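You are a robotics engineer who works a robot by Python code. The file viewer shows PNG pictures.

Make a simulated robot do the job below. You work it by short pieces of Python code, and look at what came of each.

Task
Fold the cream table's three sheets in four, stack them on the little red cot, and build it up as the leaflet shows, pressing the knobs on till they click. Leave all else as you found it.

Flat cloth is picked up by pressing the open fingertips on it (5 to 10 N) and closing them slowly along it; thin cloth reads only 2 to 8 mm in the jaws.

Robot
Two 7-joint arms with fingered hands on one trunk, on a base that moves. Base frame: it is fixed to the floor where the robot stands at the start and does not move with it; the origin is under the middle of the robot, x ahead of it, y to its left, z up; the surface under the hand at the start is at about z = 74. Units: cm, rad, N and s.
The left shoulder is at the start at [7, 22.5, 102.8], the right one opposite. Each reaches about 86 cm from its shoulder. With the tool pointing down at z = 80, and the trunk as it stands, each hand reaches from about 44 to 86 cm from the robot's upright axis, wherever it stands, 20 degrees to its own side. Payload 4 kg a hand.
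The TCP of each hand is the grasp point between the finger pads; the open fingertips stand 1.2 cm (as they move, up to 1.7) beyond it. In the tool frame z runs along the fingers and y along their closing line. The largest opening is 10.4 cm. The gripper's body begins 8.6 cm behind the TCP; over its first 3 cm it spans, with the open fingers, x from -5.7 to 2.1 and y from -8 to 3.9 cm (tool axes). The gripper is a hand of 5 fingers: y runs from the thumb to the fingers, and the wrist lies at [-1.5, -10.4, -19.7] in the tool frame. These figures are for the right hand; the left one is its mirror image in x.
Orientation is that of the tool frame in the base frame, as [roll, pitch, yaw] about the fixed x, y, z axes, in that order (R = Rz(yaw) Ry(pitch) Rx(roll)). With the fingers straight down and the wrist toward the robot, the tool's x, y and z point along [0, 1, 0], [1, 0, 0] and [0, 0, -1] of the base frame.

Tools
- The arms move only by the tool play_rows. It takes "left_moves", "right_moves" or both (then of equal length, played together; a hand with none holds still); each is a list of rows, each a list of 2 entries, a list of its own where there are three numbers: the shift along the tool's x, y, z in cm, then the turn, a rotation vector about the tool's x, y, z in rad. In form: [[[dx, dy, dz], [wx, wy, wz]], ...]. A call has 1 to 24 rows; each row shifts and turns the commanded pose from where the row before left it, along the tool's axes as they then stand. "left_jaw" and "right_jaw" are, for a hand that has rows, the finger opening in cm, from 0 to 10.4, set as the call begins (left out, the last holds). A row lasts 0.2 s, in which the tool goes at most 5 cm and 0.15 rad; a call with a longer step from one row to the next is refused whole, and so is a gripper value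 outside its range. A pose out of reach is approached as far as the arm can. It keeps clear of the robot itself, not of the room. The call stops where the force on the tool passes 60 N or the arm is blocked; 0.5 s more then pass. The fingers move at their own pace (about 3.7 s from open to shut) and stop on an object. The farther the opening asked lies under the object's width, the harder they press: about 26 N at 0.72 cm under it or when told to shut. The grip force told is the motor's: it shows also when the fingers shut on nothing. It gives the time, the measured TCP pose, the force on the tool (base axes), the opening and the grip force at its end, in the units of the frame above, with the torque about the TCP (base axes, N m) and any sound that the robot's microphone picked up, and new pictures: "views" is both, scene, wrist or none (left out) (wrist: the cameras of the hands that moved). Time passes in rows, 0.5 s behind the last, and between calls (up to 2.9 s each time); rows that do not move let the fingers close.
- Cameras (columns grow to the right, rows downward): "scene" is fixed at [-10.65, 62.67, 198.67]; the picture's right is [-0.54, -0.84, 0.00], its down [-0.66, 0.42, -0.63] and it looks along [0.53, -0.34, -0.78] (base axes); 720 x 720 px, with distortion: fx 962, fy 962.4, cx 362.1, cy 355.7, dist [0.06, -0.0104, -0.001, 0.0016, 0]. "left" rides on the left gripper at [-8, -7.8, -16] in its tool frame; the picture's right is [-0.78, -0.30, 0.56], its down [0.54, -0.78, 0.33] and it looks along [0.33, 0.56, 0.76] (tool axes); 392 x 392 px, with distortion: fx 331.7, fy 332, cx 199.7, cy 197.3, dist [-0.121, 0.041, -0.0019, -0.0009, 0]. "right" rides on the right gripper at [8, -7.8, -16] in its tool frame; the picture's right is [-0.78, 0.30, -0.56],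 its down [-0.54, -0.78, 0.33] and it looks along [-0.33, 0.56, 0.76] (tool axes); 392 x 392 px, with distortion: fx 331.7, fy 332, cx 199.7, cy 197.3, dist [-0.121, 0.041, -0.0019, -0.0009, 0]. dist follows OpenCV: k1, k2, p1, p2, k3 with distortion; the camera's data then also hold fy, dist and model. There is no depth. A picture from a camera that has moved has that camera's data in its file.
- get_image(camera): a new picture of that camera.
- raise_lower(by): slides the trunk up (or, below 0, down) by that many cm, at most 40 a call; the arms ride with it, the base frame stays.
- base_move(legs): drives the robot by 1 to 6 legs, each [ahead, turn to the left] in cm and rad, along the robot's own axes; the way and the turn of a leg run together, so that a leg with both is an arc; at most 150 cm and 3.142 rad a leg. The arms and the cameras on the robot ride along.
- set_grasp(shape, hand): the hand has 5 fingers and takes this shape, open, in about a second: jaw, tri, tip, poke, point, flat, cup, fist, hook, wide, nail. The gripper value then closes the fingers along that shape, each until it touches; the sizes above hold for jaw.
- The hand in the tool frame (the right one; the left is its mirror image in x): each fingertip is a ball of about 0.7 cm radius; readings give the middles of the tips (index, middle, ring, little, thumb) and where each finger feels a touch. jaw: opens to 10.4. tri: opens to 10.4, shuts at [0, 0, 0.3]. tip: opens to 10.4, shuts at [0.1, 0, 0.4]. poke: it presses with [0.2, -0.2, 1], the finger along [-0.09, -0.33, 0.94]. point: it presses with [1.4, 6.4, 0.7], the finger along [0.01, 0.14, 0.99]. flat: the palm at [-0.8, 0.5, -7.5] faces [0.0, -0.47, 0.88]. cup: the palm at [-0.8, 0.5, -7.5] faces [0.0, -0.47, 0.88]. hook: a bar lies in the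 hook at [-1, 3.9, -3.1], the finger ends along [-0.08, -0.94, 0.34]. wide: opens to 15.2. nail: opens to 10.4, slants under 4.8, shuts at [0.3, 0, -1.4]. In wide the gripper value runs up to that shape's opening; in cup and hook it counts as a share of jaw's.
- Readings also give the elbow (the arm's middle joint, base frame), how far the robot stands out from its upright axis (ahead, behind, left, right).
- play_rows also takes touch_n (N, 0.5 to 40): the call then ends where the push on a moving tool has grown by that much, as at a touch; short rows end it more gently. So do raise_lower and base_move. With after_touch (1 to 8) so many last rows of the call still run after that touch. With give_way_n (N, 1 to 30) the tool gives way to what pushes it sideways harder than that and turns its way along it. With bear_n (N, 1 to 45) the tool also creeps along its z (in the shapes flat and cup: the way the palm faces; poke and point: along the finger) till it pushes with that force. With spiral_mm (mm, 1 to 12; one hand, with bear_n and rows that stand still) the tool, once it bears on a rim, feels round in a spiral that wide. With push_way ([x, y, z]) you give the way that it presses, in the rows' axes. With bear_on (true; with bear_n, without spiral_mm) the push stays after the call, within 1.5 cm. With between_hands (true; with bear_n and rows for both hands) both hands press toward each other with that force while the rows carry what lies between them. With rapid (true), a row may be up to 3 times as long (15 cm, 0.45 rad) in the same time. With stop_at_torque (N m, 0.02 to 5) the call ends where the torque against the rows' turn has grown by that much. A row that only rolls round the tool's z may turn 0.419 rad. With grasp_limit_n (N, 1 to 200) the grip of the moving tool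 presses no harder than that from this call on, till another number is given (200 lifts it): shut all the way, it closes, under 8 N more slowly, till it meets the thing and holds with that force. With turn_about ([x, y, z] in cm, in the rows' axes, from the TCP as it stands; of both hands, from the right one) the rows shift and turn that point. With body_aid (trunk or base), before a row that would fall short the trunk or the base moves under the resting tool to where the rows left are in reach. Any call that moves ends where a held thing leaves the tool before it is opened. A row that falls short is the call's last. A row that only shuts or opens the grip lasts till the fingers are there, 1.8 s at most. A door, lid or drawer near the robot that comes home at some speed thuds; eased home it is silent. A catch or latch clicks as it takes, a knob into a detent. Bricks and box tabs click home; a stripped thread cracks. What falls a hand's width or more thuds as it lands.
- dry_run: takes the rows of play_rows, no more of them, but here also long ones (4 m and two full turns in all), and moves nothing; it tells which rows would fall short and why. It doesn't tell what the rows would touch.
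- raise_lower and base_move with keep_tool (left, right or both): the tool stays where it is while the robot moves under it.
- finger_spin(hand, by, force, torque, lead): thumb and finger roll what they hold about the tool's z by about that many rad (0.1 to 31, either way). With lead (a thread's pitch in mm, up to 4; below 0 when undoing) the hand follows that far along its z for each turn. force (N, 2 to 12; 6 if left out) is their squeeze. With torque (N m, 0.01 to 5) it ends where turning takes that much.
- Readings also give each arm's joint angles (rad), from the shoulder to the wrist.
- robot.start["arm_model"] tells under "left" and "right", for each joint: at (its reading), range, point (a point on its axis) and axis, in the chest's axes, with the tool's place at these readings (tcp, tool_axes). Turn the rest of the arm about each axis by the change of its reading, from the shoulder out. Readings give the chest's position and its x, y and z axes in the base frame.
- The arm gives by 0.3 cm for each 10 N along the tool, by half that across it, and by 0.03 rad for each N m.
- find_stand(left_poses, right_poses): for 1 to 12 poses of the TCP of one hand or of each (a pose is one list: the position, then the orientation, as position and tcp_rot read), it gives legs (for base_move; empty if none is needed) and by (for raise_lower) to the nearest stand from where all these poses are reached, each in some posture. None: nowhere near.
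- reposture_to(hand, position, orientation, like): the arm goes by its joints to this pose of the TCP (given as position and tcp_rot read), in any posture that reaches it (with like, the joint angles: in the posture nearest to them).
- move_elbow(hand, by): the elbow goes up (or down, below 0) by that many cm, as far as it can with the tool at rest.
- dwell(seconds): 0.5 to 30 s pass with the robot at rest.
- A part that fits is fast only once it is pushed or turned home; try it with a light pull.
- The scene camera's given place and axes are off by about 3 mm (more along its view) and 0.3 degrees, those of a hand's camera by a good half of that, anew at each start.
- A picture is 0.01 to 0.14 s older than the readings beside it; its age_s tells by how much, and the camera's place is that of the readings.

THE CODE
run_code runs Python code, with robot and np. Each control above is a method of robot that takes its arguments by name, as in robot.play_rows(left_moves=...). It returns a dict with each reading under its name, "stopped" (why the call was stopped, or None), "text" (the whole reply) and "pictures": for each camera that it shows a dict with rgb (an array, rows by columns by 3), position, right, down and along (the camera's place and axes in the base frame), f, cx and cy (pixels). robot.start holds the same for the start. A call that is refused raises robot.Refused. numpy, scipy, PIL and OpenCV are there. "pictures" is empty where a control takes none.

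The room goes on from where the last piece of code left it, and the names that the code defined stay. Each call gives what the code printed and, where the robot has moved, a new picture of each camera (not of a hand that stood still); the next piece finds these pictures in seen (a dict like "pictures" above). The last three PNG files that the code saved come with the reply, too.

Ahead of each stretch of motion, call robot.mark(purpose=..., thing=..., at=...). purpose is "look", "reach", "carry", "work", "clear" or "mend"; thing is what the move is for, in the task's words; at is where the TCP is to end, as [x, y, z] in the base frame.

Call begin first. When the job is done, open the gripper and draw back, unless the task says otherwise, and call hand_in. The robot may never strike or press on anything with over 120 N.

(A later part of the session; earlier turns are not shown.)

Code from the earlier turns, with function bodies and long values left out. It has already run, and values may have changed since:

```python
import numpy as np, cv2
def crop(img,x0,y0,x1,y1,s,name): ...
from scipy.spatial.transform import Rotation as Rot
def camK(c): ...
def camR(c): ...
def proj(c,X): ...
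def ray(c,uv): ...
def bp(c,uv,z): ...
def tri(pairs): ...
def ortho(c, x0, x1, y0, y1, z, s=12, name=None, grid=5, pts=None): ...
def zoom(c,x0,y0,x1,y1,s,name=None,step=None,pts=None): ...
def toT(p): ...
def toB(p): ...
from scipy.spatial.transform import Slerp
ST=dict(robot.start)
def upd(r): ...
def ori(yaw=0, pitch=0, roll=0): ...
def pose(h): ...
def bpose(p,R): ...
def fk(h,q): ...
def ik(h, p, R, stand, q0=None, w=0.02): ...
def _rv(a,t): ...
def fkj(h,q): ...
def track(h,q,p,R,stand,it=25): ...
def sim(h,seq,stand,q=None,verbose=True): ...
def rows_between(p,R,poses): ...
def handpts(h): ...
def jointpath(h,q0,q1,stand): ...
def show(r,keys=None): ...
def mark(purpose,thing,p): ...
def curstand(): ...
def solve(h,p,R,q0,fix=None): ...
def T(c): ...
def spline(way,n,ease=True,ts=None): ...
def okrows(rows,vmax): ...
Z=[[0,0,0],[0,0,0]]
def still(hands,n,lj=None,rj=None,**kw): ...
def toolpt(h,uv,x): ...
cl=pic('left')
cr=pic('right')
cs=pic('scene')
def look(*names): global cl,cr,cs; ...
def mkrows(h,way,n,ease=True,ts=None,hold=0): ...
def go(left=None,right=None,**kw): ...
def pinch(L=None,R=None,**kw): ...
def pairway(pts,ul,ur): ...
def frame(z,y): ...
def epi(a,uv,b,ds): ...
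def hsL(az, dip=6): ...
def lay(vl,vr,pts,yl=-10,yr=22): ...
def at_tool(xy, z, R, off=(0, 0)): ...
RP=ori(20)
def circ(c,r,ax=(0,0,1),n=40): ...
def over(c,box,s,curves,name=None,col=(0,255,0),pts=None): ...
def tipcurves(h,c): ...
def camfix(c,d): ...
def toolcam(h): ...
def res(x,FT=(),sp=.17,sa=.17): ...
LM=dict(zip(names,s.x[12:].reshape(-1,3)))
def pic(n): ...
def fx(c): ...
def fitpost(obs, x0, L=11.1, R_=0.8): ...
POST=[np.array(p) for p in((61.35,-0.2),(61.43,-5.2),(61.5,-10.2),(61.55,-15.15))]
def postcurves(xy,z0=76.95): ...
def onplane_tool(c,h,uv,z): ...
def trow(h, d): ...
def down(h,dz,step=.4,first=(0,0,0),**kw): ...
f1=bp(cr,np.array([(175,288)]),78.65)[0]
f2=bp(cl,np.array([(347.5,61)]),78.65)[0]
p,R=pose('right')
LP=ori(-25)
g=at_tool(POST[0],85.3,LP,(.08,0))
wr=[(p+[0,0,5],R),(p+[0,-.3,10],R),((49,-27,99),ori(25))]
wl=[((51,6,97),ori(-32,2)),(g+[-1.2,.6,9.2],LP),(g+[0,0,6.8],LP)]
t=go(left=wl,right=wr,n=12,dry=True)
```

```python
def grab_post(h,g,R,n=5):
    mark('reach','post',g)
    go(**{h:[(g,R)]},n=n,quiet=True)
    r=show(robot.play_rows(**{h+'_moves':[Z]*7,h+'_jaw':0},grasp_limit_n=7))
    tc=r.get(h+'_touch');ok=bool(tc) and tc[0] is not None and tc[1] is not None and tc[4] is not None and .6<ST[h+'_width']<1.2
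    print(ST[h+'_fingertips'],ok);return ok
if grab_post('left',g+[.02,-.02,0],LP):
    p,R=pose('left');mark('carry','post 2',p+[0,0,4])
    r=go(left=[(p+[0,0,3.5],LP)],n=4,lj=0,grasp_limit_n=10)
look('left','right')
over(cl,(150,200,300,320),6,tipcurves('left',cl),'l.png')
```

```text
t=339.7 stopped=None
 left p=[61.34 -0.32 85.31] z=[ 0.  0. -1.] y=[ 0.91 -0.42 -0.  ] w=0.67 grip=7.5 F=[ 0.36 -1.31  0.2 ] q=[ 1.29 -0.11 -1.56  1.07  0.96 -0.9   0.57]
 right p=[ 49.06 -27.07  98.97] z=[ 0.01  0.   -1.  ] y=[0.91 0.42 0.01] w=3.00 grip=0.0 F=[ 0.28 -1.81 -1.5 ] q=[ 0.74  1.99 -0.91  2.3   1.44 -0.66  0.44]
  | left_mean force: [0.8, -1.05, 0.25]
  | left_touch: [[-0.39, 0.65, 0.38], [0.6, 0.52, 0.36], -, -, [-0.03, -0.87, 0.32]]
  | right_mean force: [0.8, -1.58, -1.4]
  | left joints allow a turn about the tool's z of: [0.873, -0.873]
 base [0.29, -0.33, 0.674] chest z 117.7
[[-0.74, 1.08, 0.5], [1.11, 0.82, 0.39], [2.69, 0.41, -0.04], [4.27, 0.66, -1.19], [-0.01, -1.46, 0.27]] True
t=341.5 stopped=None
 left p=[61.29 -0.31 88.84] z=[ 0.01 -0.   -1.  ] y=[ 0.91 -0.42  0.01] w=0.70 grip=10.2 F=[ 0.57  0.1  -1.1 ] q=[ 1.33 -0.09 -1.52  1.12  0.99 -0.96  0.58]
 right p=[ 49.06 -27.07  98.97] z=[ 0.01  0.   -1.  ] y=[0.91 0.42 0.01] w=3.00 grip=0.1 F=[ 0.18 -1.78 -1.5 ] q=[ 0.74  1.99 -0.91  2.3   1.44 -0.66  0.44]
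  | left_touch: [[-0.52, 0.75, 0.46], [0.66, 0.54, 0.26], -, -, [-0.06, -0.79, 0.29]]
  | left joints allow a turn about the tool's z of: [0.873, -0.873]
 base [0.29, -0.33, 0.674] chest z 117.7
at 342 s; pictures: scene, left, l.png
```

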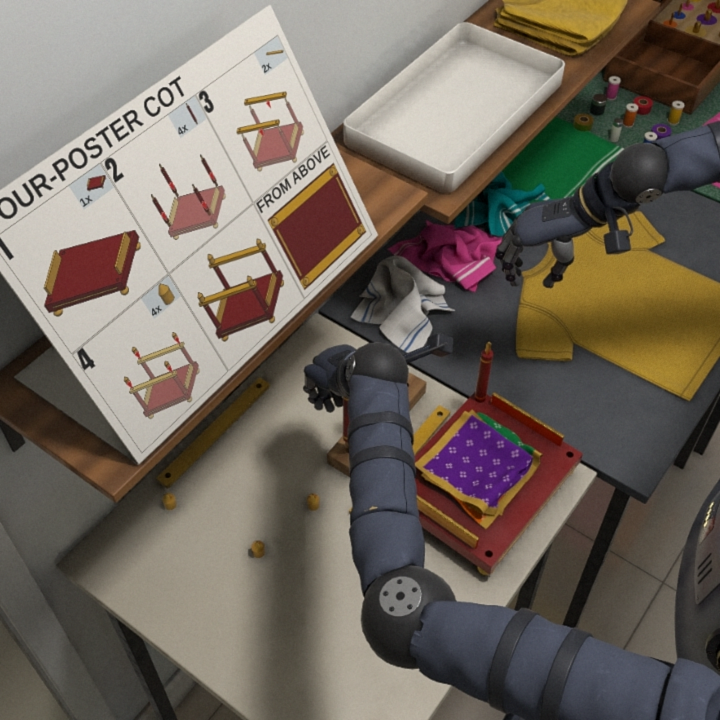

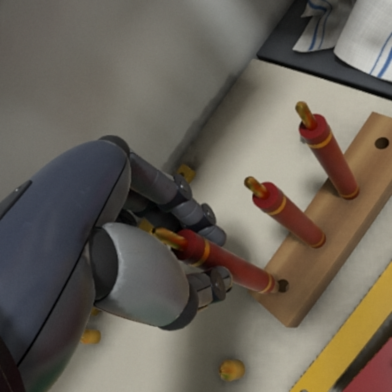

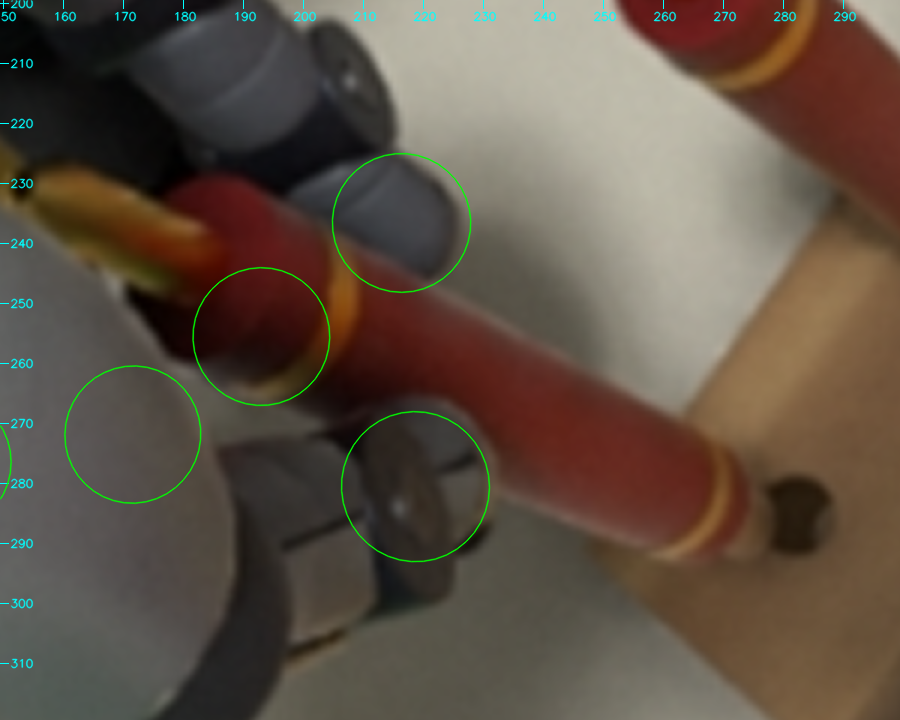

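```python
def inhand(c,h,top,bot,zt=-2.7):
    a=onplane_tool(c,h,top,zt);b=onplane_tool(c,h,bot,zt+11.05);ax=(b-a)/np.linalg.norm(b-a);print('in hand',a,b,'tilt',np.degrees(np.arccos(ax[2])));return a,b,ax
def show_inhand(c,h,a,b,ax,box,s,name,extra=()):
    p,R=pose(h);over(c,box,s,[circ(p+R@a,.75,R@ax),circ(p+R@b,.75,R@ax),circ(p+R@(b+2*ax),.48,R@ax)]+list(extra),name)
a,b,ax=inhand(cl,'left',(182,244),(264.7,283))
show_inhand(cl,'left',a,b,ax,(150,200,300,320),6,'l.png')
def upright(R,ax):
    # turn R the least so that tool vector ax points straight down
    v=R@ax;k=np.cross(v,[0,0,-1.]);s=np.linalg.norm(k);return Rot.from_rotvec(k/s*np.arcsin(s)).as_matrix()@R if s>1e-6 else R
def place_pose(H,R0_,b,ax,gap):
    R=upright(R0_,ax);tip=b+2.0*ax;return np.array([H[0],H[1],78.65+gap])-R@tip,R
HN=dict(NR=(34.25,-18.05),NL=(35.2,2.7))
g,Rg=place_pose(HN['NR'],ori(-45),b,ax,.8)
wl=[((56,0,94.5),ori(-28)),((44,-8,96),ori(-37)),(g+[.7,1.2,4],Rg),(g,Rg)]
go(left=wl,n=16,dry=True);sim('left',wl+[(g-[0,0,3],Rg)],curstand())
```

```text
in hand [-0.17  0.11 -2.7 ] [ 0.24 -0.36  8.35] tilt 3.2176949932655514
dry n=16: every row is in reach
left (56, 0, 94.5) err 0.0 mg 0.43 [ 1.38  0.03 -1.44  1.43  0.99 -1.14  0.65] elb [ 31.    32.43 111.61]
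left (44, -8, 96) err 0.0 mg 0.35 [ 1.44 -0.05 -1.52  1.76  0.96 -1.22  0.91] elb [ 31.89  30.12 113.62]
left [ 35.   -16.81  93.81] err 0.0 mg 0.16 [ 1.36 -0.25 -1.6   1.82  0.82 -1.24  1.05] elb [ 32.15  23.54 111.1 ]
left [ 34.3  -18.01  89.81] err 0.0 mg 0.14 [ 1.17 -0.27 -1.62  1.78  0.67 -1.27  0.99] elb [ 30.46  22.3  105.53]
left [ 34.3  -18.01  86.81] err 0.0 mg 0.15 [ 1.02 -0.25 -1.6   1.75  0.55 -1.28  0.89] elb [ 28.29  22.2  101.06]
at 342 s; pictures: scene, l.png
```

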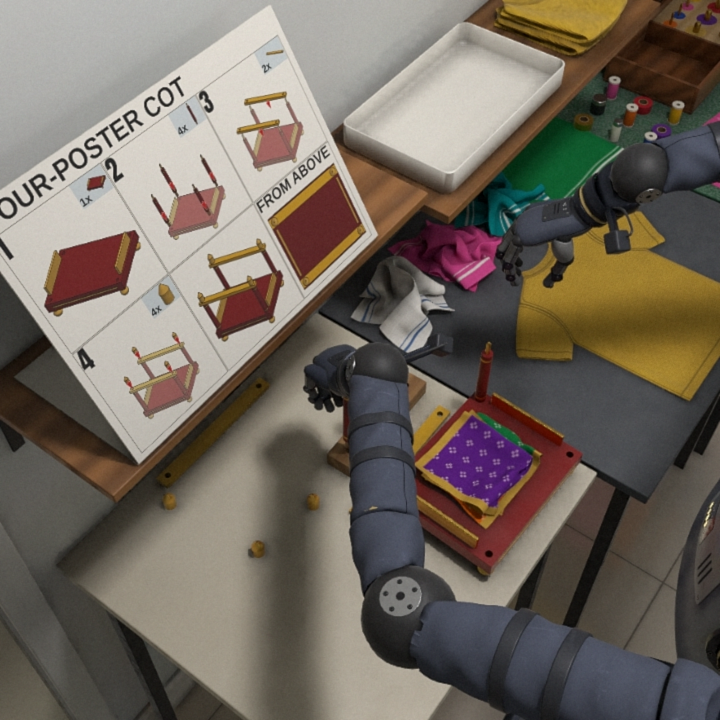

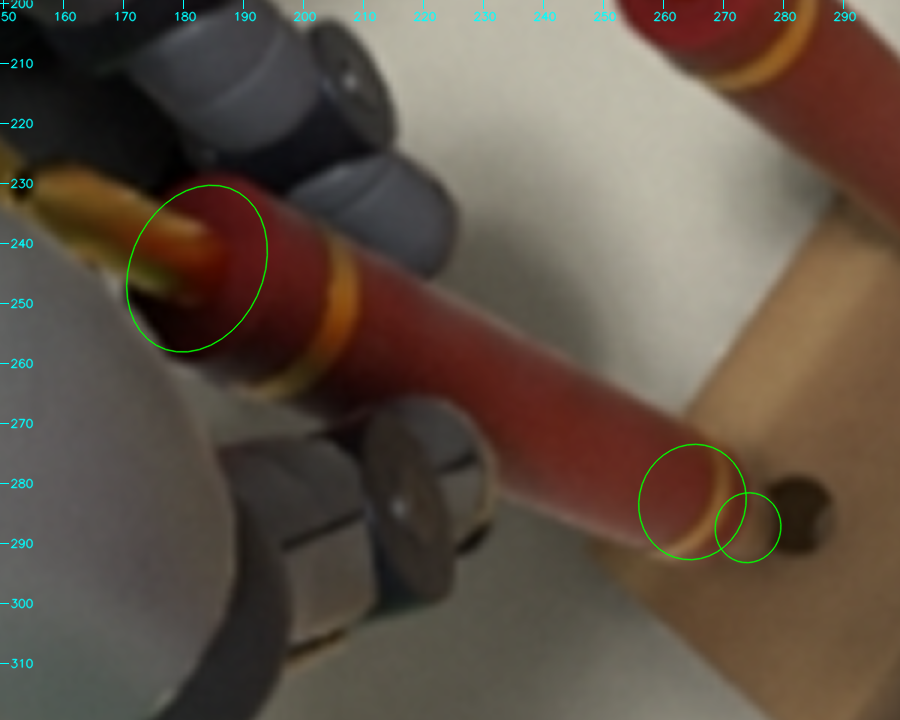

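```python
g,Rg=place_pose(HN['NR'],ori(-55),b,ax,1.0)
wl=[((57,0.3,94),ori(-28)),((44,-8,96),ori(-42)),(g+[.3,1.2,3.6],Rg),(g,Rg)]
t=go(left=wl,n=16,dry=True)
if 'every row' in t:
    mark('carry','post 2 to the near right hole',g)
    r=go(left=wl,n=16,hold=2)
    look('left','scene')
    show_inhand(cl,'left',a,b,ax,(235,245,315,315),12,'l.png',[circ((*HN['NR'],78.65),.55)])
    zoom(cs,535,400,605,480,11,'b.png')
```

```text
dry n=16: every row is in reach
t=345.2 stopped=None
 left p=[ 34.3  -18.11  89.91] z=[-0.01 -0.06 -1.  ] y=[ 0.58 -0.82  0.04] w=0.74 grip=9.8 F=[-0.28  0.11 -0.3 ] q=[ 1.23 -0.24 -1.63  1.75  0.8  -1.13  0.82]
 right p=[ 49.06 -27.07  98.98] z=[ 0.01  0.   -1.  ] y=[0.91 0.42 0.01] w=3.00 grip=0.1 F=[-0.62 -1.37 -1.1 ] q=[ 0.77  1.98 -0.93  2.3   1.44 -0.68  0.44]
  | left_mean force: [-0.07, 0.09, -0.39]
  | left_touch: [[-0.43, 0.77, 0.47], [0.61, 0.51, 0.3], -, -, [-0.09, -0.86, 0.34]]
  | right_mean force: [-0.03, -1.44, -1.02]
  | left joints allow a turn about the tool's z of: [1.222, -0.349]
 base [0.29, -0.33, 0.674] chest z 117.7
at 345 s; pictures: scene, left, l.png, b.png
```

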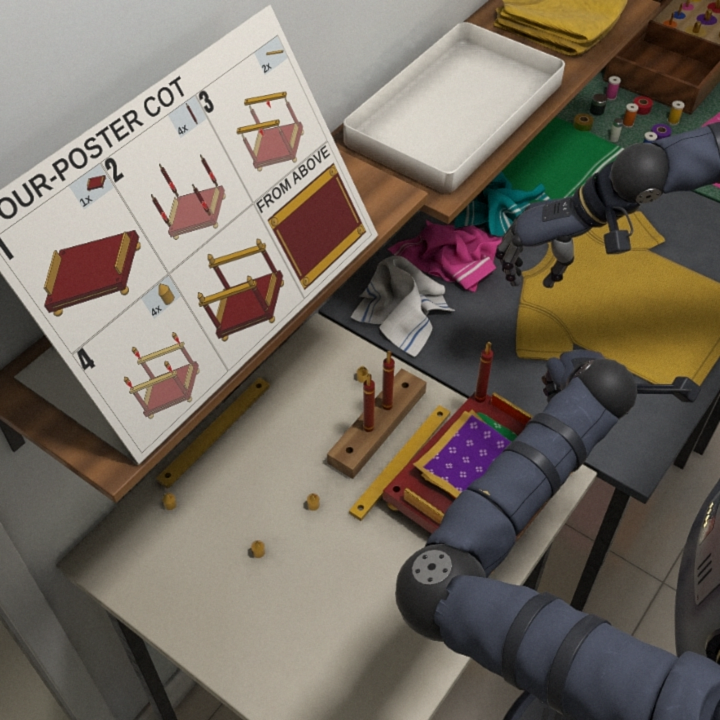

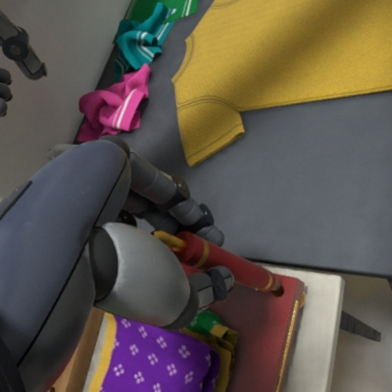

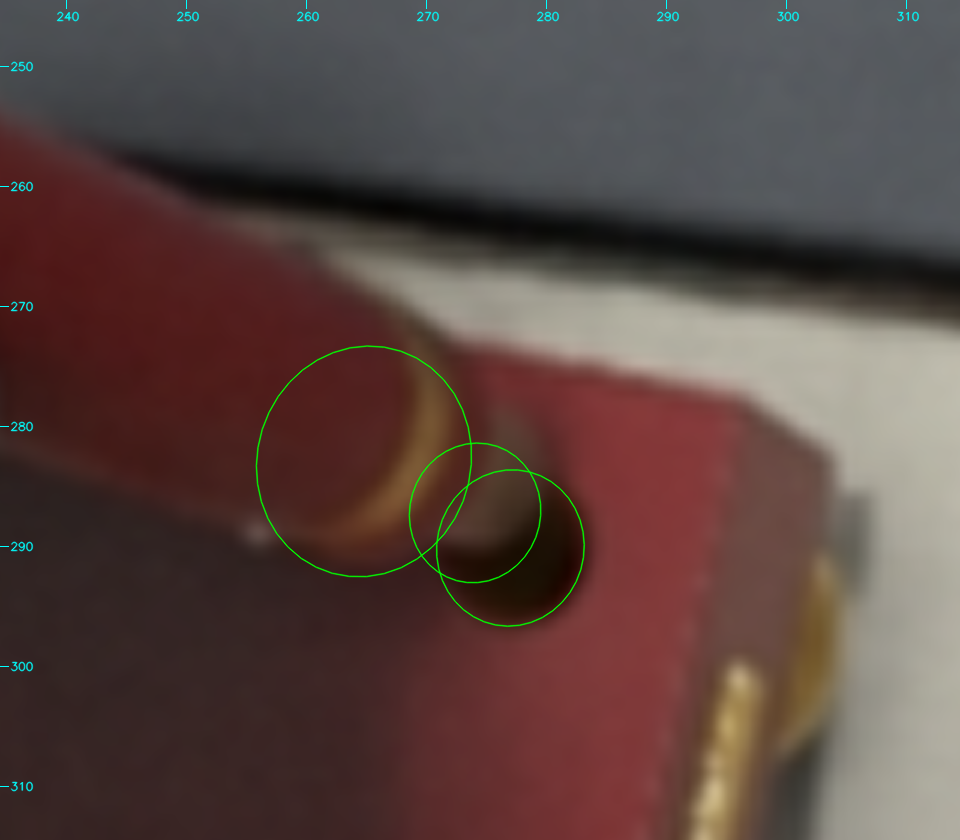

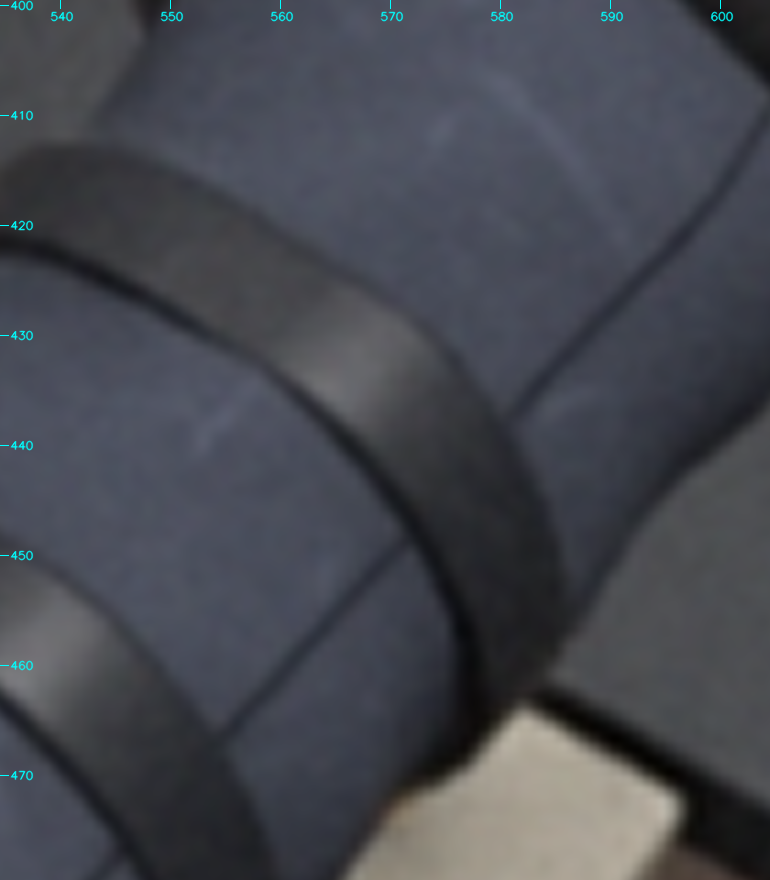

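```python
def insert(h,c,top,bot,hole,zt=-2.7,yaw=None):
    a,b,ax=inhand(c,h,top,bot,zt);H=bp(c,np.array([hole]),78.65)[0];p,R=pose(h)
    gap=(p+R@(b+2*ax))[2]-78.65
    g,Rg=place_pose(H,R,b,ax,min(gap,.8));print('hole',H,'gap',gap,'shift',g-p)
    rows=rows_between(p,R,[((p+g)/2,Slerp([0,1],Rot.from_matrix([R,Rg]))(.5).as_matrix()),(g,Rg)]+[(g-[0,0,.39*k],Rg) for k in range(1,9)])
    mark('work','post into its hole',g-[0,0,2.8])
    r=show(robot.play_rows(**{h+'_moves':rows},touch_n=5))
    p,R=pose(h);foot=p+R@b;print('foot',foot);return H,foot
zoom(cl,155,215,225,275,12,'a.png')
H,foot=insert('left',cl,(182,245),(265.3,280.8),(277.3,290.3))
look('left')
zoom(cl,150,200,300,320,6,'l.png')
```

```text
in hand [-0.15  0.04 -2.7 ] [ 0.13 -0.24  8.35] tilt 2.0478487030052057
hole [ 34.21 -18.04  78.65] gap 0.9095552275091876 shift [-0.01  0.1  -0.11]
t=348.0 stopped=stopped in row 10 (left hand): the force on the tool changed by as much as was asked; the commanded pose now lies on the row's line, as far along as the tool got
 left p=[ 34.33 -18.01  87.04] z=[-0.   -0.03 -1.  ] y=[ 0.58 -0.82  0.02] w=0.70 grip=9.9 F=[-0.13 -0.91  1.4 ] q=[ 1.08 -0.24 -1.6   1.72  0.7  -1.18  0.72]
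 right p=[ 49.06 -27.08  98.97] z=[ 0.01  0.   -1.  ] y=[0.91 0.42 0.01] w=3.00 grip=0.0 F=[-0.03 -2.34 -1.5 ] q=[ 0.77  1.98 -0.93  2.3   1.45 -0.68  0.43]
  | left_touch: [[-0.47, 0.66, 0.42], [0.65, 0.42, 0.3], -, -, [-0.02, -0.78, 0.34]]
  | left joints allow a turn about the tool's z of: [1.047, -0.349]
  | stopped in row 10 (left hand): the force on the tool changed by as much as was asked; the commanded pose now lies on the row's line, as far along as the tool got
 base [0.29, -0.33, 0.674] chest z 117.6
foot [ 34.27 -18.01  78.69]
at 348 s; pictures: scene, left, a.png, l.png
```

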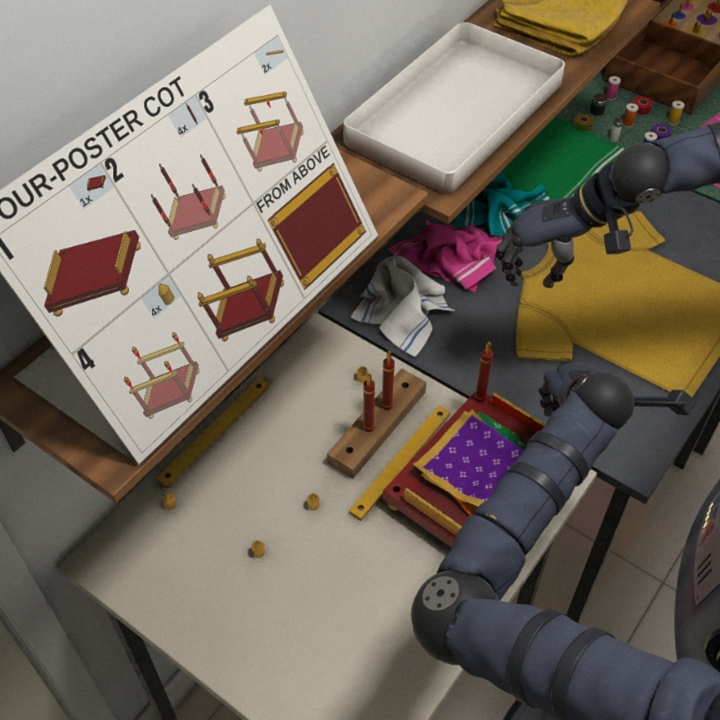

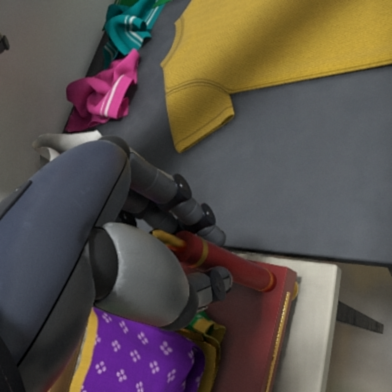

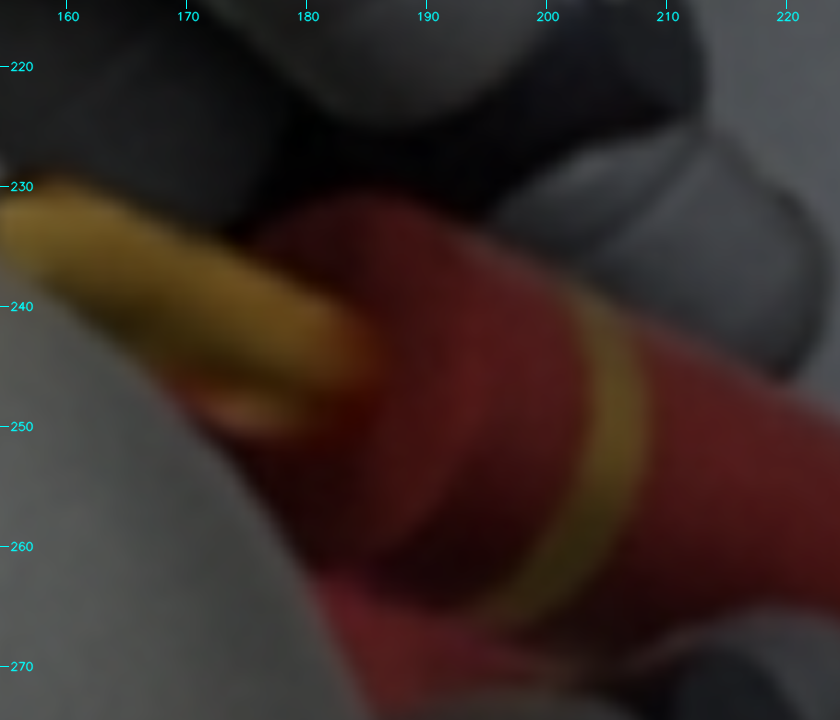

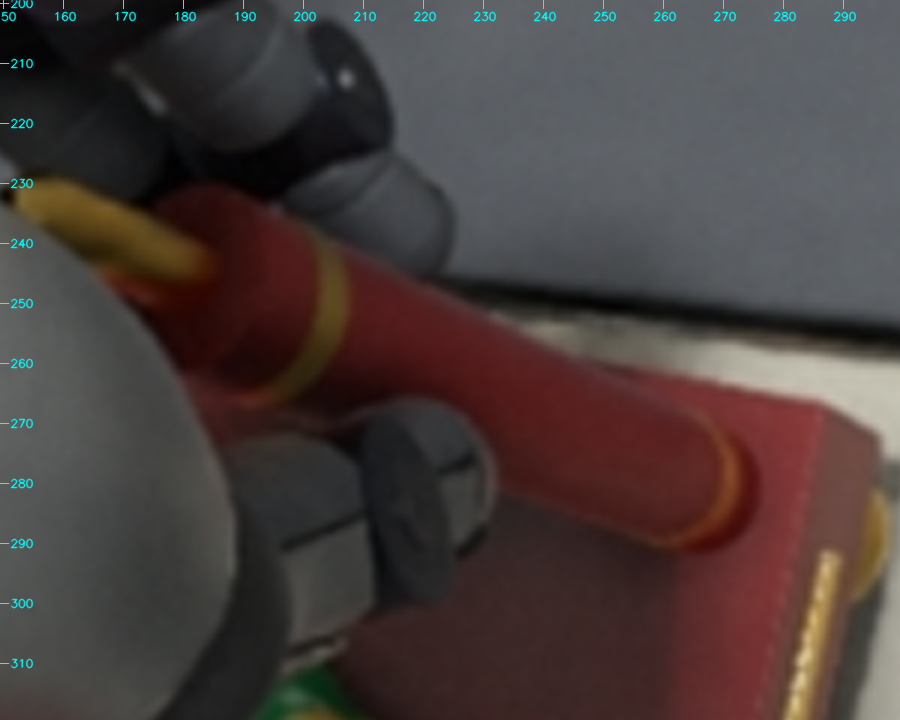

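```python
HN['NR']=H[:2]
def release_up(h,jaw=3.0,n=3):
    mark('clear','post',pose(h)[0]+[0,0,7]);r=robot.play_rows(**{h+'_moves':[Z]*n,h+'_jaw':jaw});upd(r);return r
p,R=pose('left')
g=at_tool(POST[1],85.3,LP,(.08,.03))
wl=[(p+[0,0,4],R),(p+[0.8,.5,7.8],R),((48,-9.5,96),ori(-38)),(g+[-1.3,0,9.3],LP),(g+[0,0,6.8],LP)]
t=go(left=wl,n=16,dry=True);sim('left',wl+[(g,LP)],curstand())
if 'every row' in t:
    release_up('left')
    mark('reach','post 3',g)
    go(left=wl,n=16,hold=1,ts=[0,2.5,4.5,9,13.5,15.5])
    look('left','scene','right')
    cv_=sum([postcurves(q) for q in POST[1:3]],[])
    over(cl,(170,130,370,330),4.6,cv_+tipcurves('left',cl),'l.png')
```

```text
dry n=16: every row is in reach
left [ 34.33 -18.01  91.04] err 0.0 mg 0.15 [ 1.19 -0.26 -1.56  1.76  0.79 -1.22  0.76] elb [ 30.67  22.72 105.89]
left [ 35.13 -17.51  94.84] err 0.0 mg 0.15 [ 1.36 -0.25 -1.55  1.77  0.93 -1.18  0.81] elb [ 32.19  23.37 111.19]
left (48, -9.5, 96) err 0.0 mg 0.29 [ 1.45 -0.12 -1.51  1.57  1.01 -1.16  0.78] elb [ 32.29  27.95 113.75]
left [60.07 -5.26 94.6 ] err 0.0 mg 0.20 [ 1.42 -0.2  -1.47  1.11  1.02 -1.08  0.63] elb [ 32.46  25.22 113.05]
left [61.37 -5.26 92.1 ] err 0.0 mg 0.17 [ 1.37 -0.23 -1.46  1.02  0.98 -1.04  0.57] elb [ 32.22  24.01 111.36]
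left [61.37 -5.26 85.3 ] err 0.0 mg 0.15 [ 1.22 -0.26 -1.45  0.94  0.86 -0.95  0.53] elb [ 31.07  22.88 107.01]
t=354.2 stopped=None
 left p=[61.4  -5.36 92.13] z=[-0.  0. -1.] y=[ 0.9  -0.43 -0.  ] w=2.85 grip=0.1 F=[ 0.35 -0.77  0.  ] q=[ 1.42 -0.23 -1.54  1.01  1.06 -0.99  0.59]
 right p=[ 49.07 -27.09  98.96] z=[ 0.01  0.   -1.  ] y=[0.91 0.42 0.01] w=3.00 grip=0.1 F=[-0.12 -1.45 -2.4 ] q=[ 0.77  1.98 -0.92  2.3   1.45 -0.68  0.43]
  | left joints allow a turn about the tool's z of: [0.698, -0.524]
 base [0.29, -0.33, 0.674] chest z 117.5
at 354 s; pictures: scene, left, l.png
```

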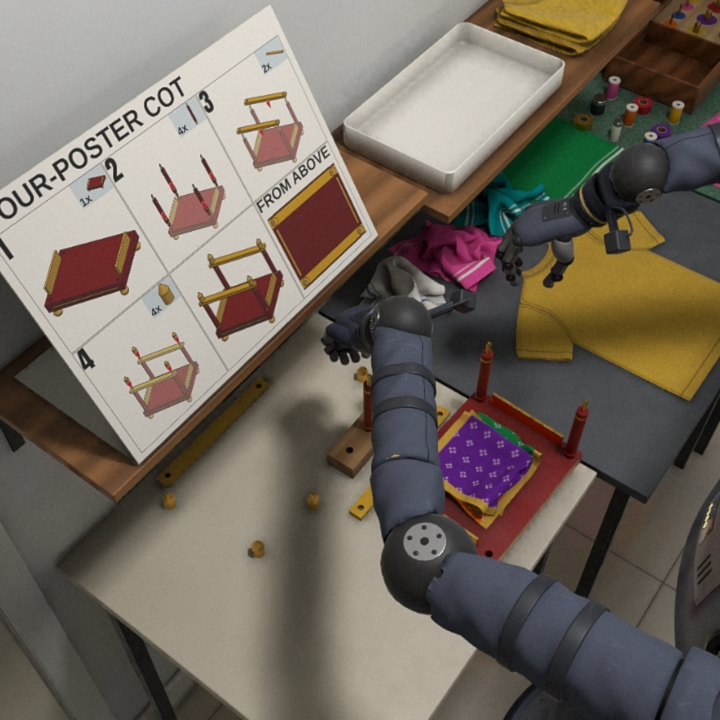

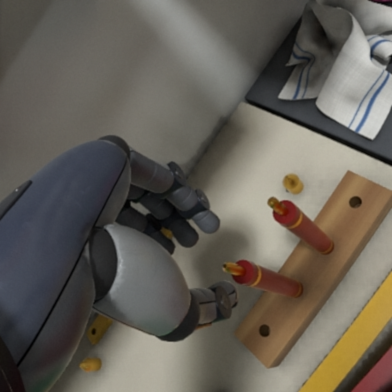

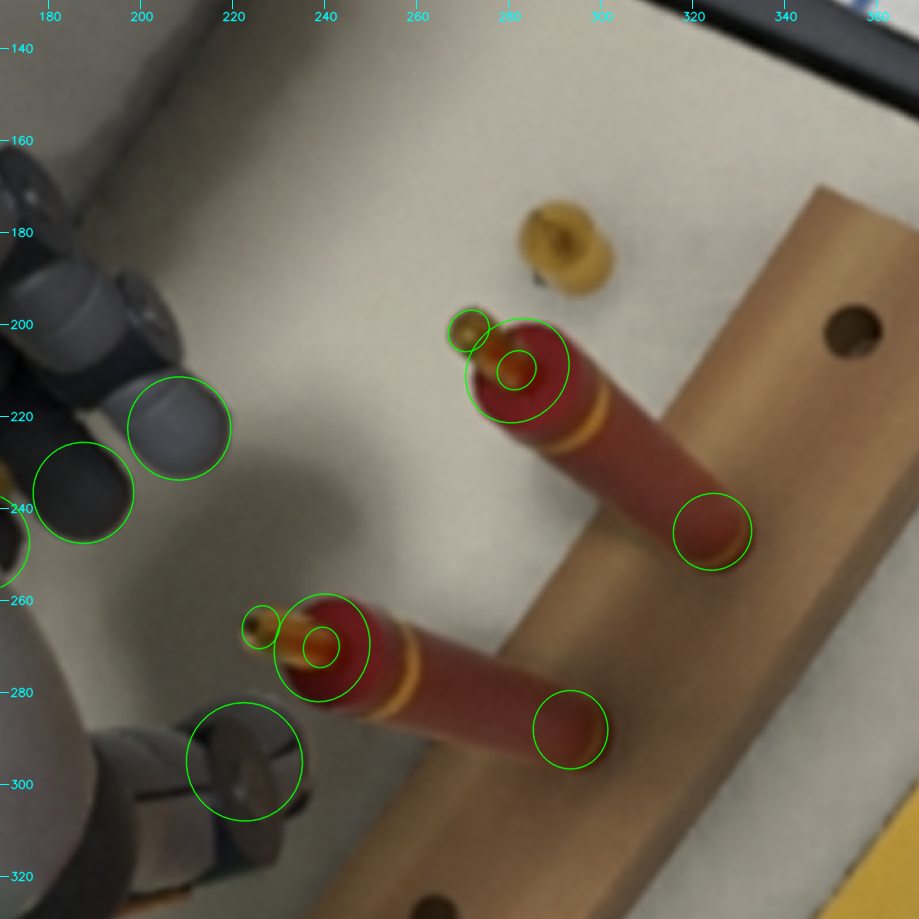

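```python
ok=grab_post('left',g+[0,.02,0],LP)
if ok:
    p,R=pose('left')
    b0=np.array([.12,-.2,8.35]);ax0=np.array([.02,-.025,1.]);ax0/=np.linalg.norm(ax0)
    gN,Rg=place_pose(HN['NL'],ori(-40),b0,ax0,1.0)
    wl=[(p+[0,0,3.2],LP),((57,-3.5,94),ori(-28)),((44,0.5,95.8),ori(-35)),(gN+[.9,0,3.6],Rg),(gN,Rg)]
    t=go(left=wl,n=18,dry=True)
    if 'every row' in t:
        mark('carry','post 3 to the near left hole',gN)
        r=go(left=wl,n=18,hold=2,lj=0,grasp_limit_n=10,ts=[0,3,6,10,13.5,16])
look('left','scene')
a,b,ax=np.array([-.12,.05,-2.7]),b0,ax0
show_inhand(cl,'left',a,b,ax,(160,215,305,315),7,'l.png',[circ((*HN['NL'],78.65),.55)]);zoom(cl,235,250,305,310,13,'a.png')
```

```text
t=358.3 stopped=None
 left p=[61.34 -5.22 85.26] z=[ 0. -0. -1.] y=[ 0.91 -0.42  0.01] w=0.74 grip=7.3 F=[ 0.35 -0.77  0.8 ] q=[ 1.31 -0.24 -1.61  0.95  0.99 -0.88  0.62]
 right p=[ 49.06 -27.08  98.97] z=[ 0.01  0.   -1.  ] y=[0.91 0.42 0.01] w=3.00 grip=0.0 F=[-0.08 -1.36 -2.4 ] q=[ 0.77  1.98 -0.92  2.3   1.45 -0.68  0.43]
  | left_mean force: [0.45, -0.61, 0.81]
  | left_touch: [[-0.24, 0.81, 0.44], [0.74, 0.68, 0.44], -, -, [0.06, -0.7, 0.36]]
  | right_mean force: [0.49, -1.3, -2.41]
  | left joints allow a turn about the tool's z of: [0.698, -0.349]
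 base [0.29, -0.33, 0.674] chest z 117.5
[[-0.61, 1.25, 0.52], [1.11, 1.25, 0.43], [2.7, 0.47, -0.02], [4.35, 0.82, -1.2], [0.12, -1.27, 0.24]] True
dry n=18: every row is in reach
t=362.8 stopped=None
 left p=[35.3   2.74 90.06] z=[ 0.   -0.03 -1.  ] y=[ 0.77 -0.64  0.02] w=0.78 grip=10.3 F=[ 0.67 -0.79  1.4 ] q=[ 1.33  0.36 -1.66  2.22  0.77 -1.15  0.98]
 right p=[ 49.06 -27.07  98.97] z=[ 0.01  0.   -1.  ] y=[0.91 0.42 0.01] w=3.00 grip=0.0 F=[ 0.13 -1.65 -1.7 ] q=[ 0.77  1.98 -0.93  2.3   1.44 -0.68  0.43]
  | left_mean force: [0.96, -0.34, 1.52]
  | left_touch: [[-0.39, 0.8, 0.46], [0.75, 0.79, 0.32], -, -, [0.08, -0.72, 0.4]]
  | right_mean force: [0.6, -1.48, -1.7]
  | left joints allow a turn about the tool's z of: [3.84, -1.92]
 base [0.29, -0.33, 0.674] chest z 117.6
at 363 s; pictures: scene, left, l.png, a.png
```

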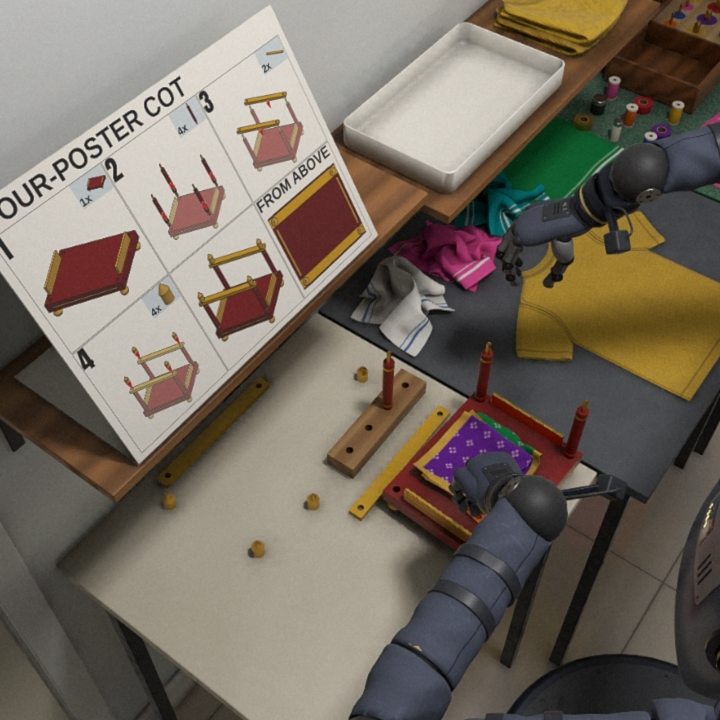

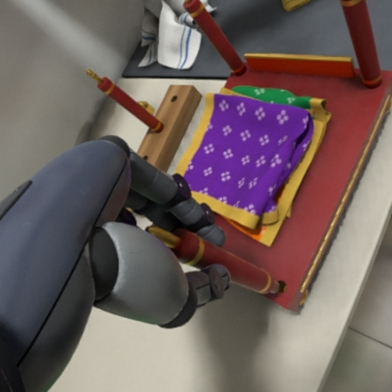

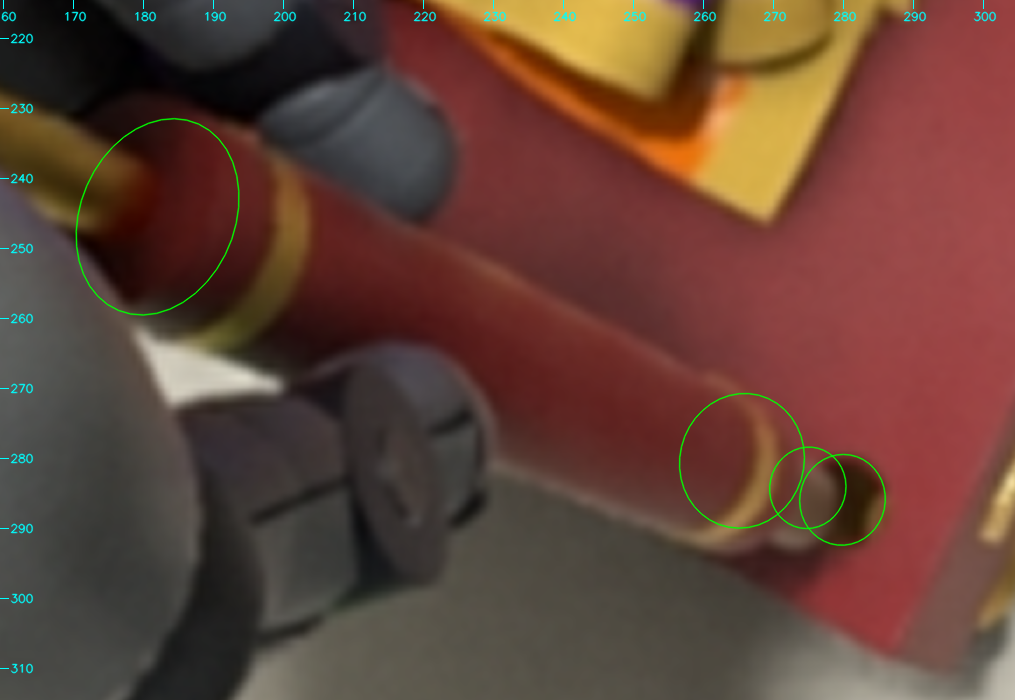

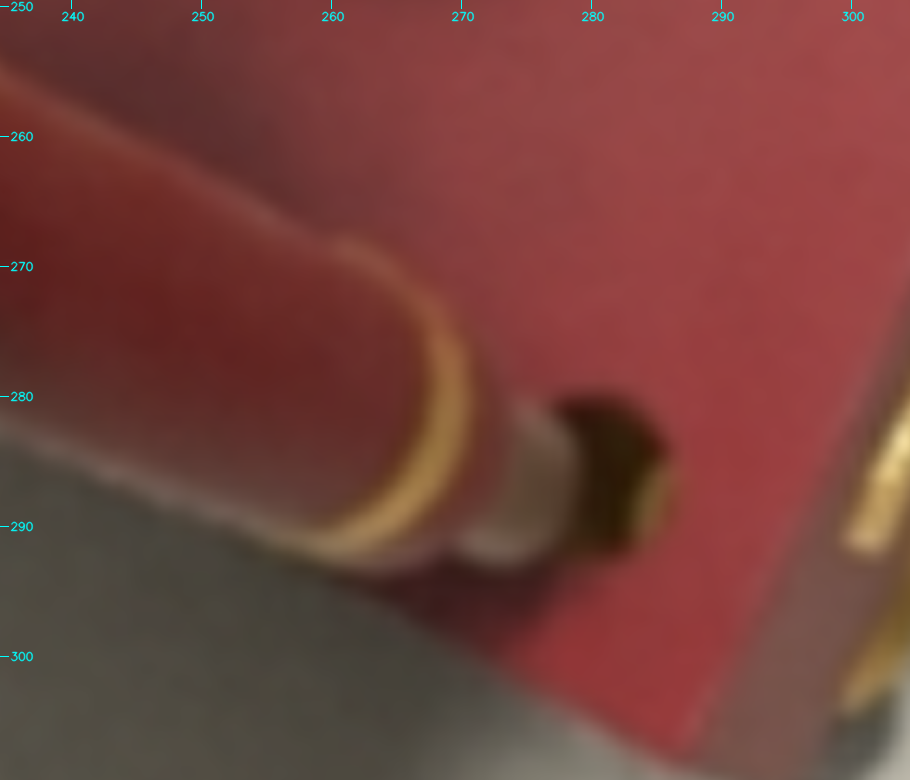

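```python
H,foot=insert('left',cl,(177,242.5),(264,283),(280.3,286.2),zt=-2.78)
HN['NL']=H[:2]
look('left')
zoom(cl,150,200,300,320,6,'l.png')
```

```text
in hand [ 0.06  0.3  -2.78] [ 0.28 -0.37  8.27] tilt 3.6591210009491353
hole [35.14  2.71 78.65] gap 1.1318263515176454 shift [-0.33 -0.03 -0.33]
t=365.2 stopped=None
 left p=[34.98  2.65 86.9 ] z=[ 0.04 -0.06 -1.  ] y=[ 0.76 -0.64  0.06] w=0.78 grip=10.0 F=[0.01 0.32 6.  ] q=[ 1.25  0.38 -1.71  2.21  0.6  -1.09  1.  ]
 right p=[ 49.   -27.07  99.01] z=[ 0.01  0.   -1.  ] y=[0.91 0.42 0.01] w=3.00 grip=0.0 F=[-0.17 -1.86 -1.6 ] q=[ 0.77  1.98 -0.93  2.3   1.44 -0.68  0.44]
  | left_touch: [[-0.37, 0.85, 0.37], [0.84, 0.72, 0.33], -, -, [0.01, -0.74, 0.38]]
  | left joints allow a turn about the tool's z of: [0.698, -1.047]
 base [0.29, -0.33, 0.674] chest z 117.7
foot [35.19  2.64 78.62]
at 365 s; pictures: scene, left, l.png
```

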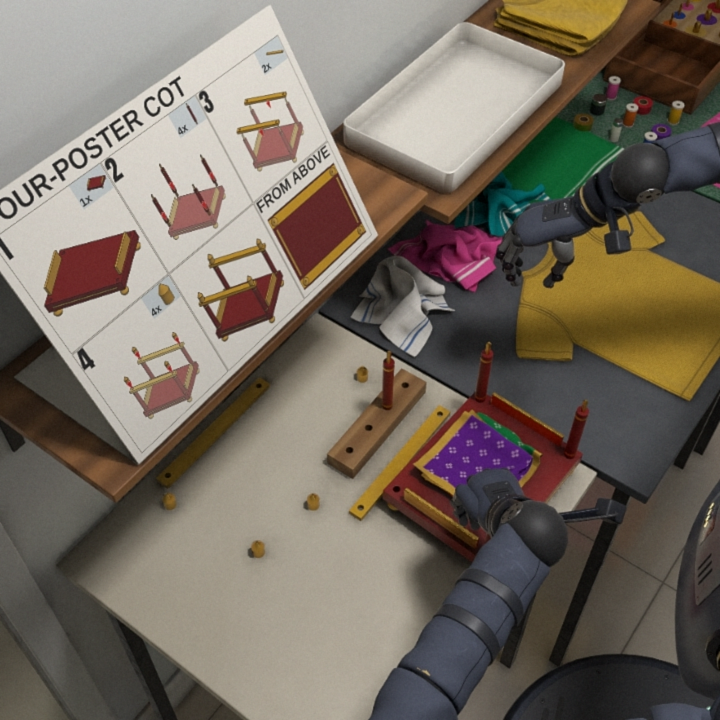

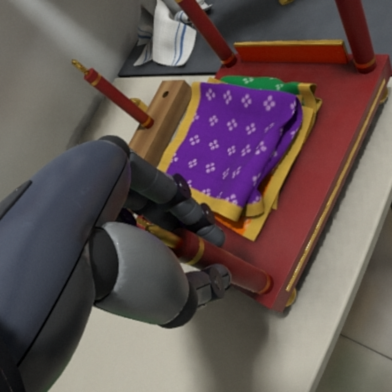

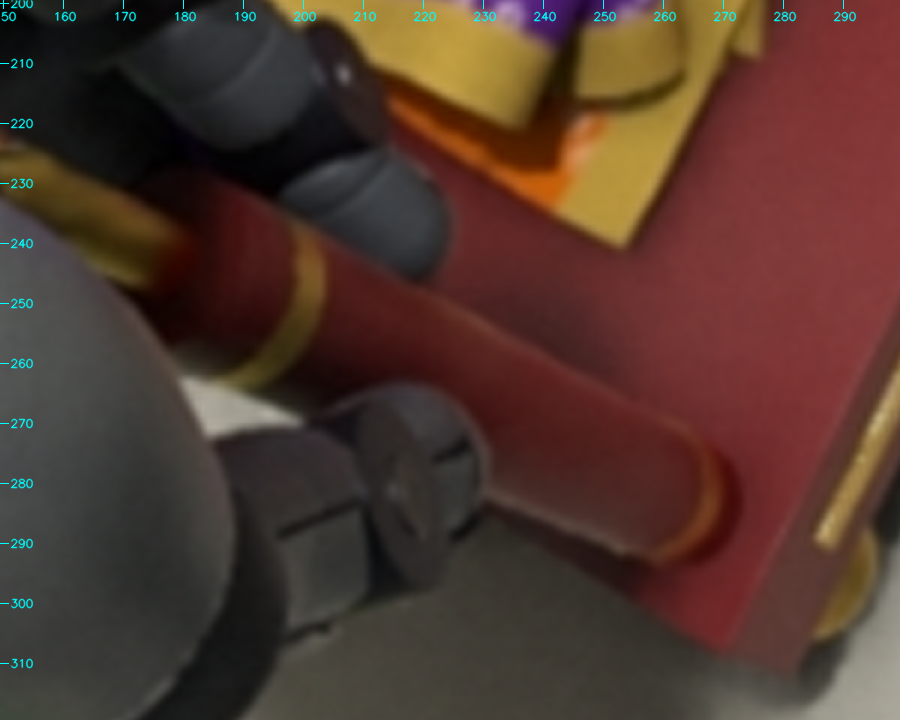

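```python
def handsph(h,w):
    s=1 if h=='right' else -1;S=[]
    def cap(a,b,r0,r1,n,tag):
        for t in np.linspace(0,1,n): S.append((*(np.array(a)*(1-t)+np.array(b)*t),r0+(r1-r0)*t,tag))
    for x,z in((.62,.4),(-1.1,.4),(-2.75,.05),(-4.25,-1.2)):
        a=(x,w/2+.7,z);b=(x*1.1,w*.35+3.0,z-3.3);c=(x*1.15,2.8,-8.5 if z>-1 else -8)
        cap(a,b,.7,.9,4,'finger');cap(b,c,.9,1.1,5,'finger');cap(c,(-1.5+(x+1.8)*.5,-6,-16),1.3,2.4,5,'palm')
    cap((0,-w/2-.8,.3),(0,-w*.4-2.3,-2.3),.75,.9,4,'thumb');cap((0,-w*.4-2.3,-2.3),(.2,-w*.2-3.6,-5.5),.9,1.5,4,'thumb');cap((.2,-w*.2-3.6,-5.5),(0,-4.5,-11),1.6,2.3,4,'thenar')
    cap((-1.5,-7,-16.5),(-1.5,-10.4,-19.7),3.6,4.4,3,'wrist');cap((8.5,-8.6,-17.1),(8.5,-8.6,-17.1),2.5,2.5,1,'camera');cap((1.5,-8,-17.5),(8,-8.6,-17.1),.8,.8,5,'stalk')
    P=np.array([q[:3] for q in S]);P[:,0]*=s;return P,np.array([q[3] for q in S]),[q[4] for q in S]
def dbox(P,lo,hi):
    d=np.maximum(np.array(lo)-P,P-np.array(hi));return np.linalg.norm(np.maximum(d,0),axis=1)+np.minimum(d.max(1),0)
def dcap(P,a,b,r):
    a=np.array(a,float);b=np.array(b,float);t=np.clip((P-a)@(b-a)/max((b-a)@(b-a),1e-9),0,1);return np.linalg.norm(P-a-np.outer(t,b-a),axis=1)-r
OB={}
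def obox(n,lo,hi): OB[n]=lambda P:dbox(P,lo,hi)
def ocap(n,a,b,r): OB[n]=lambda P:dcap(P,a,b,r)
def opost(n,xy,z0=78.65): OB[n]=lambda P:np.minimum(dcap(P,(*xy,z0),(*xy,z0+10.4),.8),dcap(P,(*xy,z0),(*xy,z0+12.9),.3))
obox('shelf',(62.6,-22,111.5),(90,38,150));obox('shelf2',(62,-120,104.5),(90,-23,150));obox('wall',(84,-100,0),(99,100,200));obox('rack',(59.2,-17.8,74),(63.8,2.4,77))
HN['FR']=np.array([50.2,-18.8]);HN['FL']=HN['NL']+(HN['FR']-HN['NR'])
def ocot():
    c=np.mean([HN[k] for k in('FL','FR','NL','NR')],0);e=HN['FL']+HN['NL']-HN['FR']-HN['NR'];e/=np.linalg.norm(e);M=np.array([[e[1],e[0],0],[-e[0],e[1],0],[0,0,1]])
    OB['cot']=lambda P:np.min([dbox((P-[*c,0])@M,*b) for b in(((-9.6,-12,74),(9.6,12,78.65)),((-6.5,-11,78),(6.5,11,81.3)),((-6.5,-7.5,78),(8,7.5,83.3)))],0)
ocot()
for k in('FR','NR','NL'): opost('post'+k,HN[k])
opost('rackpost',POST[2],76.95)
KN={'k1':(61.0,9.4),'k2':(62.3,19.7),'k3':(78.1,22),'k4':(70,-14)}
for k,q in KN.items(): ocap(k,(*q,74.5),(*q,76),.9)
def body(h,p,R,w,elb=None):
    P,r,tg=handsph(h,w);P=P@R.T+p
    if elb is not None:
        wr_=p+R@np.array([-1.5 if h=='right' else 1.5,-10.4,-19.7]);ts_=np.linspace(0,1,9)[1:]
        P=np.vstack([P,wr_+np.outer(ts_,elb-wr_)]);r=np.r_[r,3.8+1.2*ts_];tg=tg+['forearm']*8
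    return P,r,tg
def check(left=None,right=None,n=16,ts=None,skip=(),w=None,stand=None,start=None,thr=3):
    stand=stand or curstand();S={};Q={};out={}
    for h,way in(('left',left),('right',right)):
        st=start[h] if start and h in start else pose(h)
        S[h]=spline([st[:2]]+list(way),n,True,ts) if way else [st[:2]]*n;Q[h]=np.array(st[2] if len(st)>2 else ST[h+'_joint angles'])
    def rec(k,d,tag,i):
        if k not in out or d<out[k][0]: out[k]=(round(float(d),1),tag,i)
    er={'left':0,'right':0};mg={'left':9,'right':9}
    for i in range(len(S['left'])):
        Bd={}
        for h in S:
            p,R=S[h][i];Q[h],e,pts,m=track(h,Q[h],p,R,stand,14 if i else 40);er[h]=max(er[h],e);mg[h]=min(mg[h],m)
            Bd[h]=P,r,tg=body(h,np.array(p),R,(w or {}).get(h,ST[h+'_width']),pts[3])
            if (left if h=='left' else right):
                for k,f in OB.items():
                    if k in skip: continue
                    d=f(P)-r;j=d.argmin();rec(h[0]+':'+k,d[j],tg[j],i)
        D_=np.linalg.norm(Bd['left'][0][:,None]-Bd['right'][0][None],axis=2)-Bd['left'][1][:,None]-Bd['right'][1][None];a_,b_=np.unravel_index(D_.argmin(),D_.shape);rec('hands',D_.min(),Bd['left'][2][a_]+'/'+Bd['right'][2][b_],i)
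    print('clear:',{k:v for k,v in sorted(out.items(),key=lambda kv:kv[1][0]) if v[0]<thr or k=='hands'},'err',{h:round(er[h],1) for h in er},'margin',{h:round(mg[h],2) for h in mg})
    return {h:(*S[h][-1],Q[h]) for h in S}
p,R=pose('left')
gR=at_tool(POST[2],85.3,RP,(-.05,.03));RL0=ori(0.5)
wl=[(p+[0,0,4],R),(p+[1,1,8],R),((45,8.5,91),ori(-18)),((53,7.5,84.5),ori(-3)),((54.65,5.75,81.9),RL0)]
pr,Rr=pose('right')
wr=[(pr+[.3,.5,0],Rr),((51.5,-23,98.5),ori(24)),((56,-16,97),ori(22)),(gR+[-.8,-.3,9],RP),(gR+[0,0,6.8],RP)]
ts=[0,2.5,4.5,8.5,12,14.5]
e=check(wl,wr,16,ts,w={'left':3.6,'right':3})
check([((54.65,5.75,75.15),RL0)],[(gR,RP)],6,start=e,w={'left':3.6,'right':3})
go(left=wl,right=wr,n=16,ts=ts,dry=True)
```

```text
clear: {'l:postNL': (1.1, 'finger', 1), 'r:rackpost': (1.9, 'finger', 15), 'r:shelf2': (2.0, 'palm', 7), 'l:cot': (2.9, 'thumb', 15), 'hands': (6.3, 'camera/camera', 15)} err {'left': np.float64(0.0), 'right': np.float64(0.0)} margin {'left': np.float64(0.24), 'right': np.float64(0.21)}
clear: {'r:rackpost': (0.8, 'finger', 5), 'l:cot': (0.9, 'thumb', 5), 'l:k1': (1.3, 'finger', 5), 'l:rack': (2.0, 'finger', 5), 'hands': (6.3, 'camera/camera', 5)} err {'left': np.float64(0.0), 'right': np.float64(0.0)} margin {'left': np.float64(0.45), 'right': np.float64(0.57)}
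dry n=16: every row is in reach
at 365 s; pictures: scene
```

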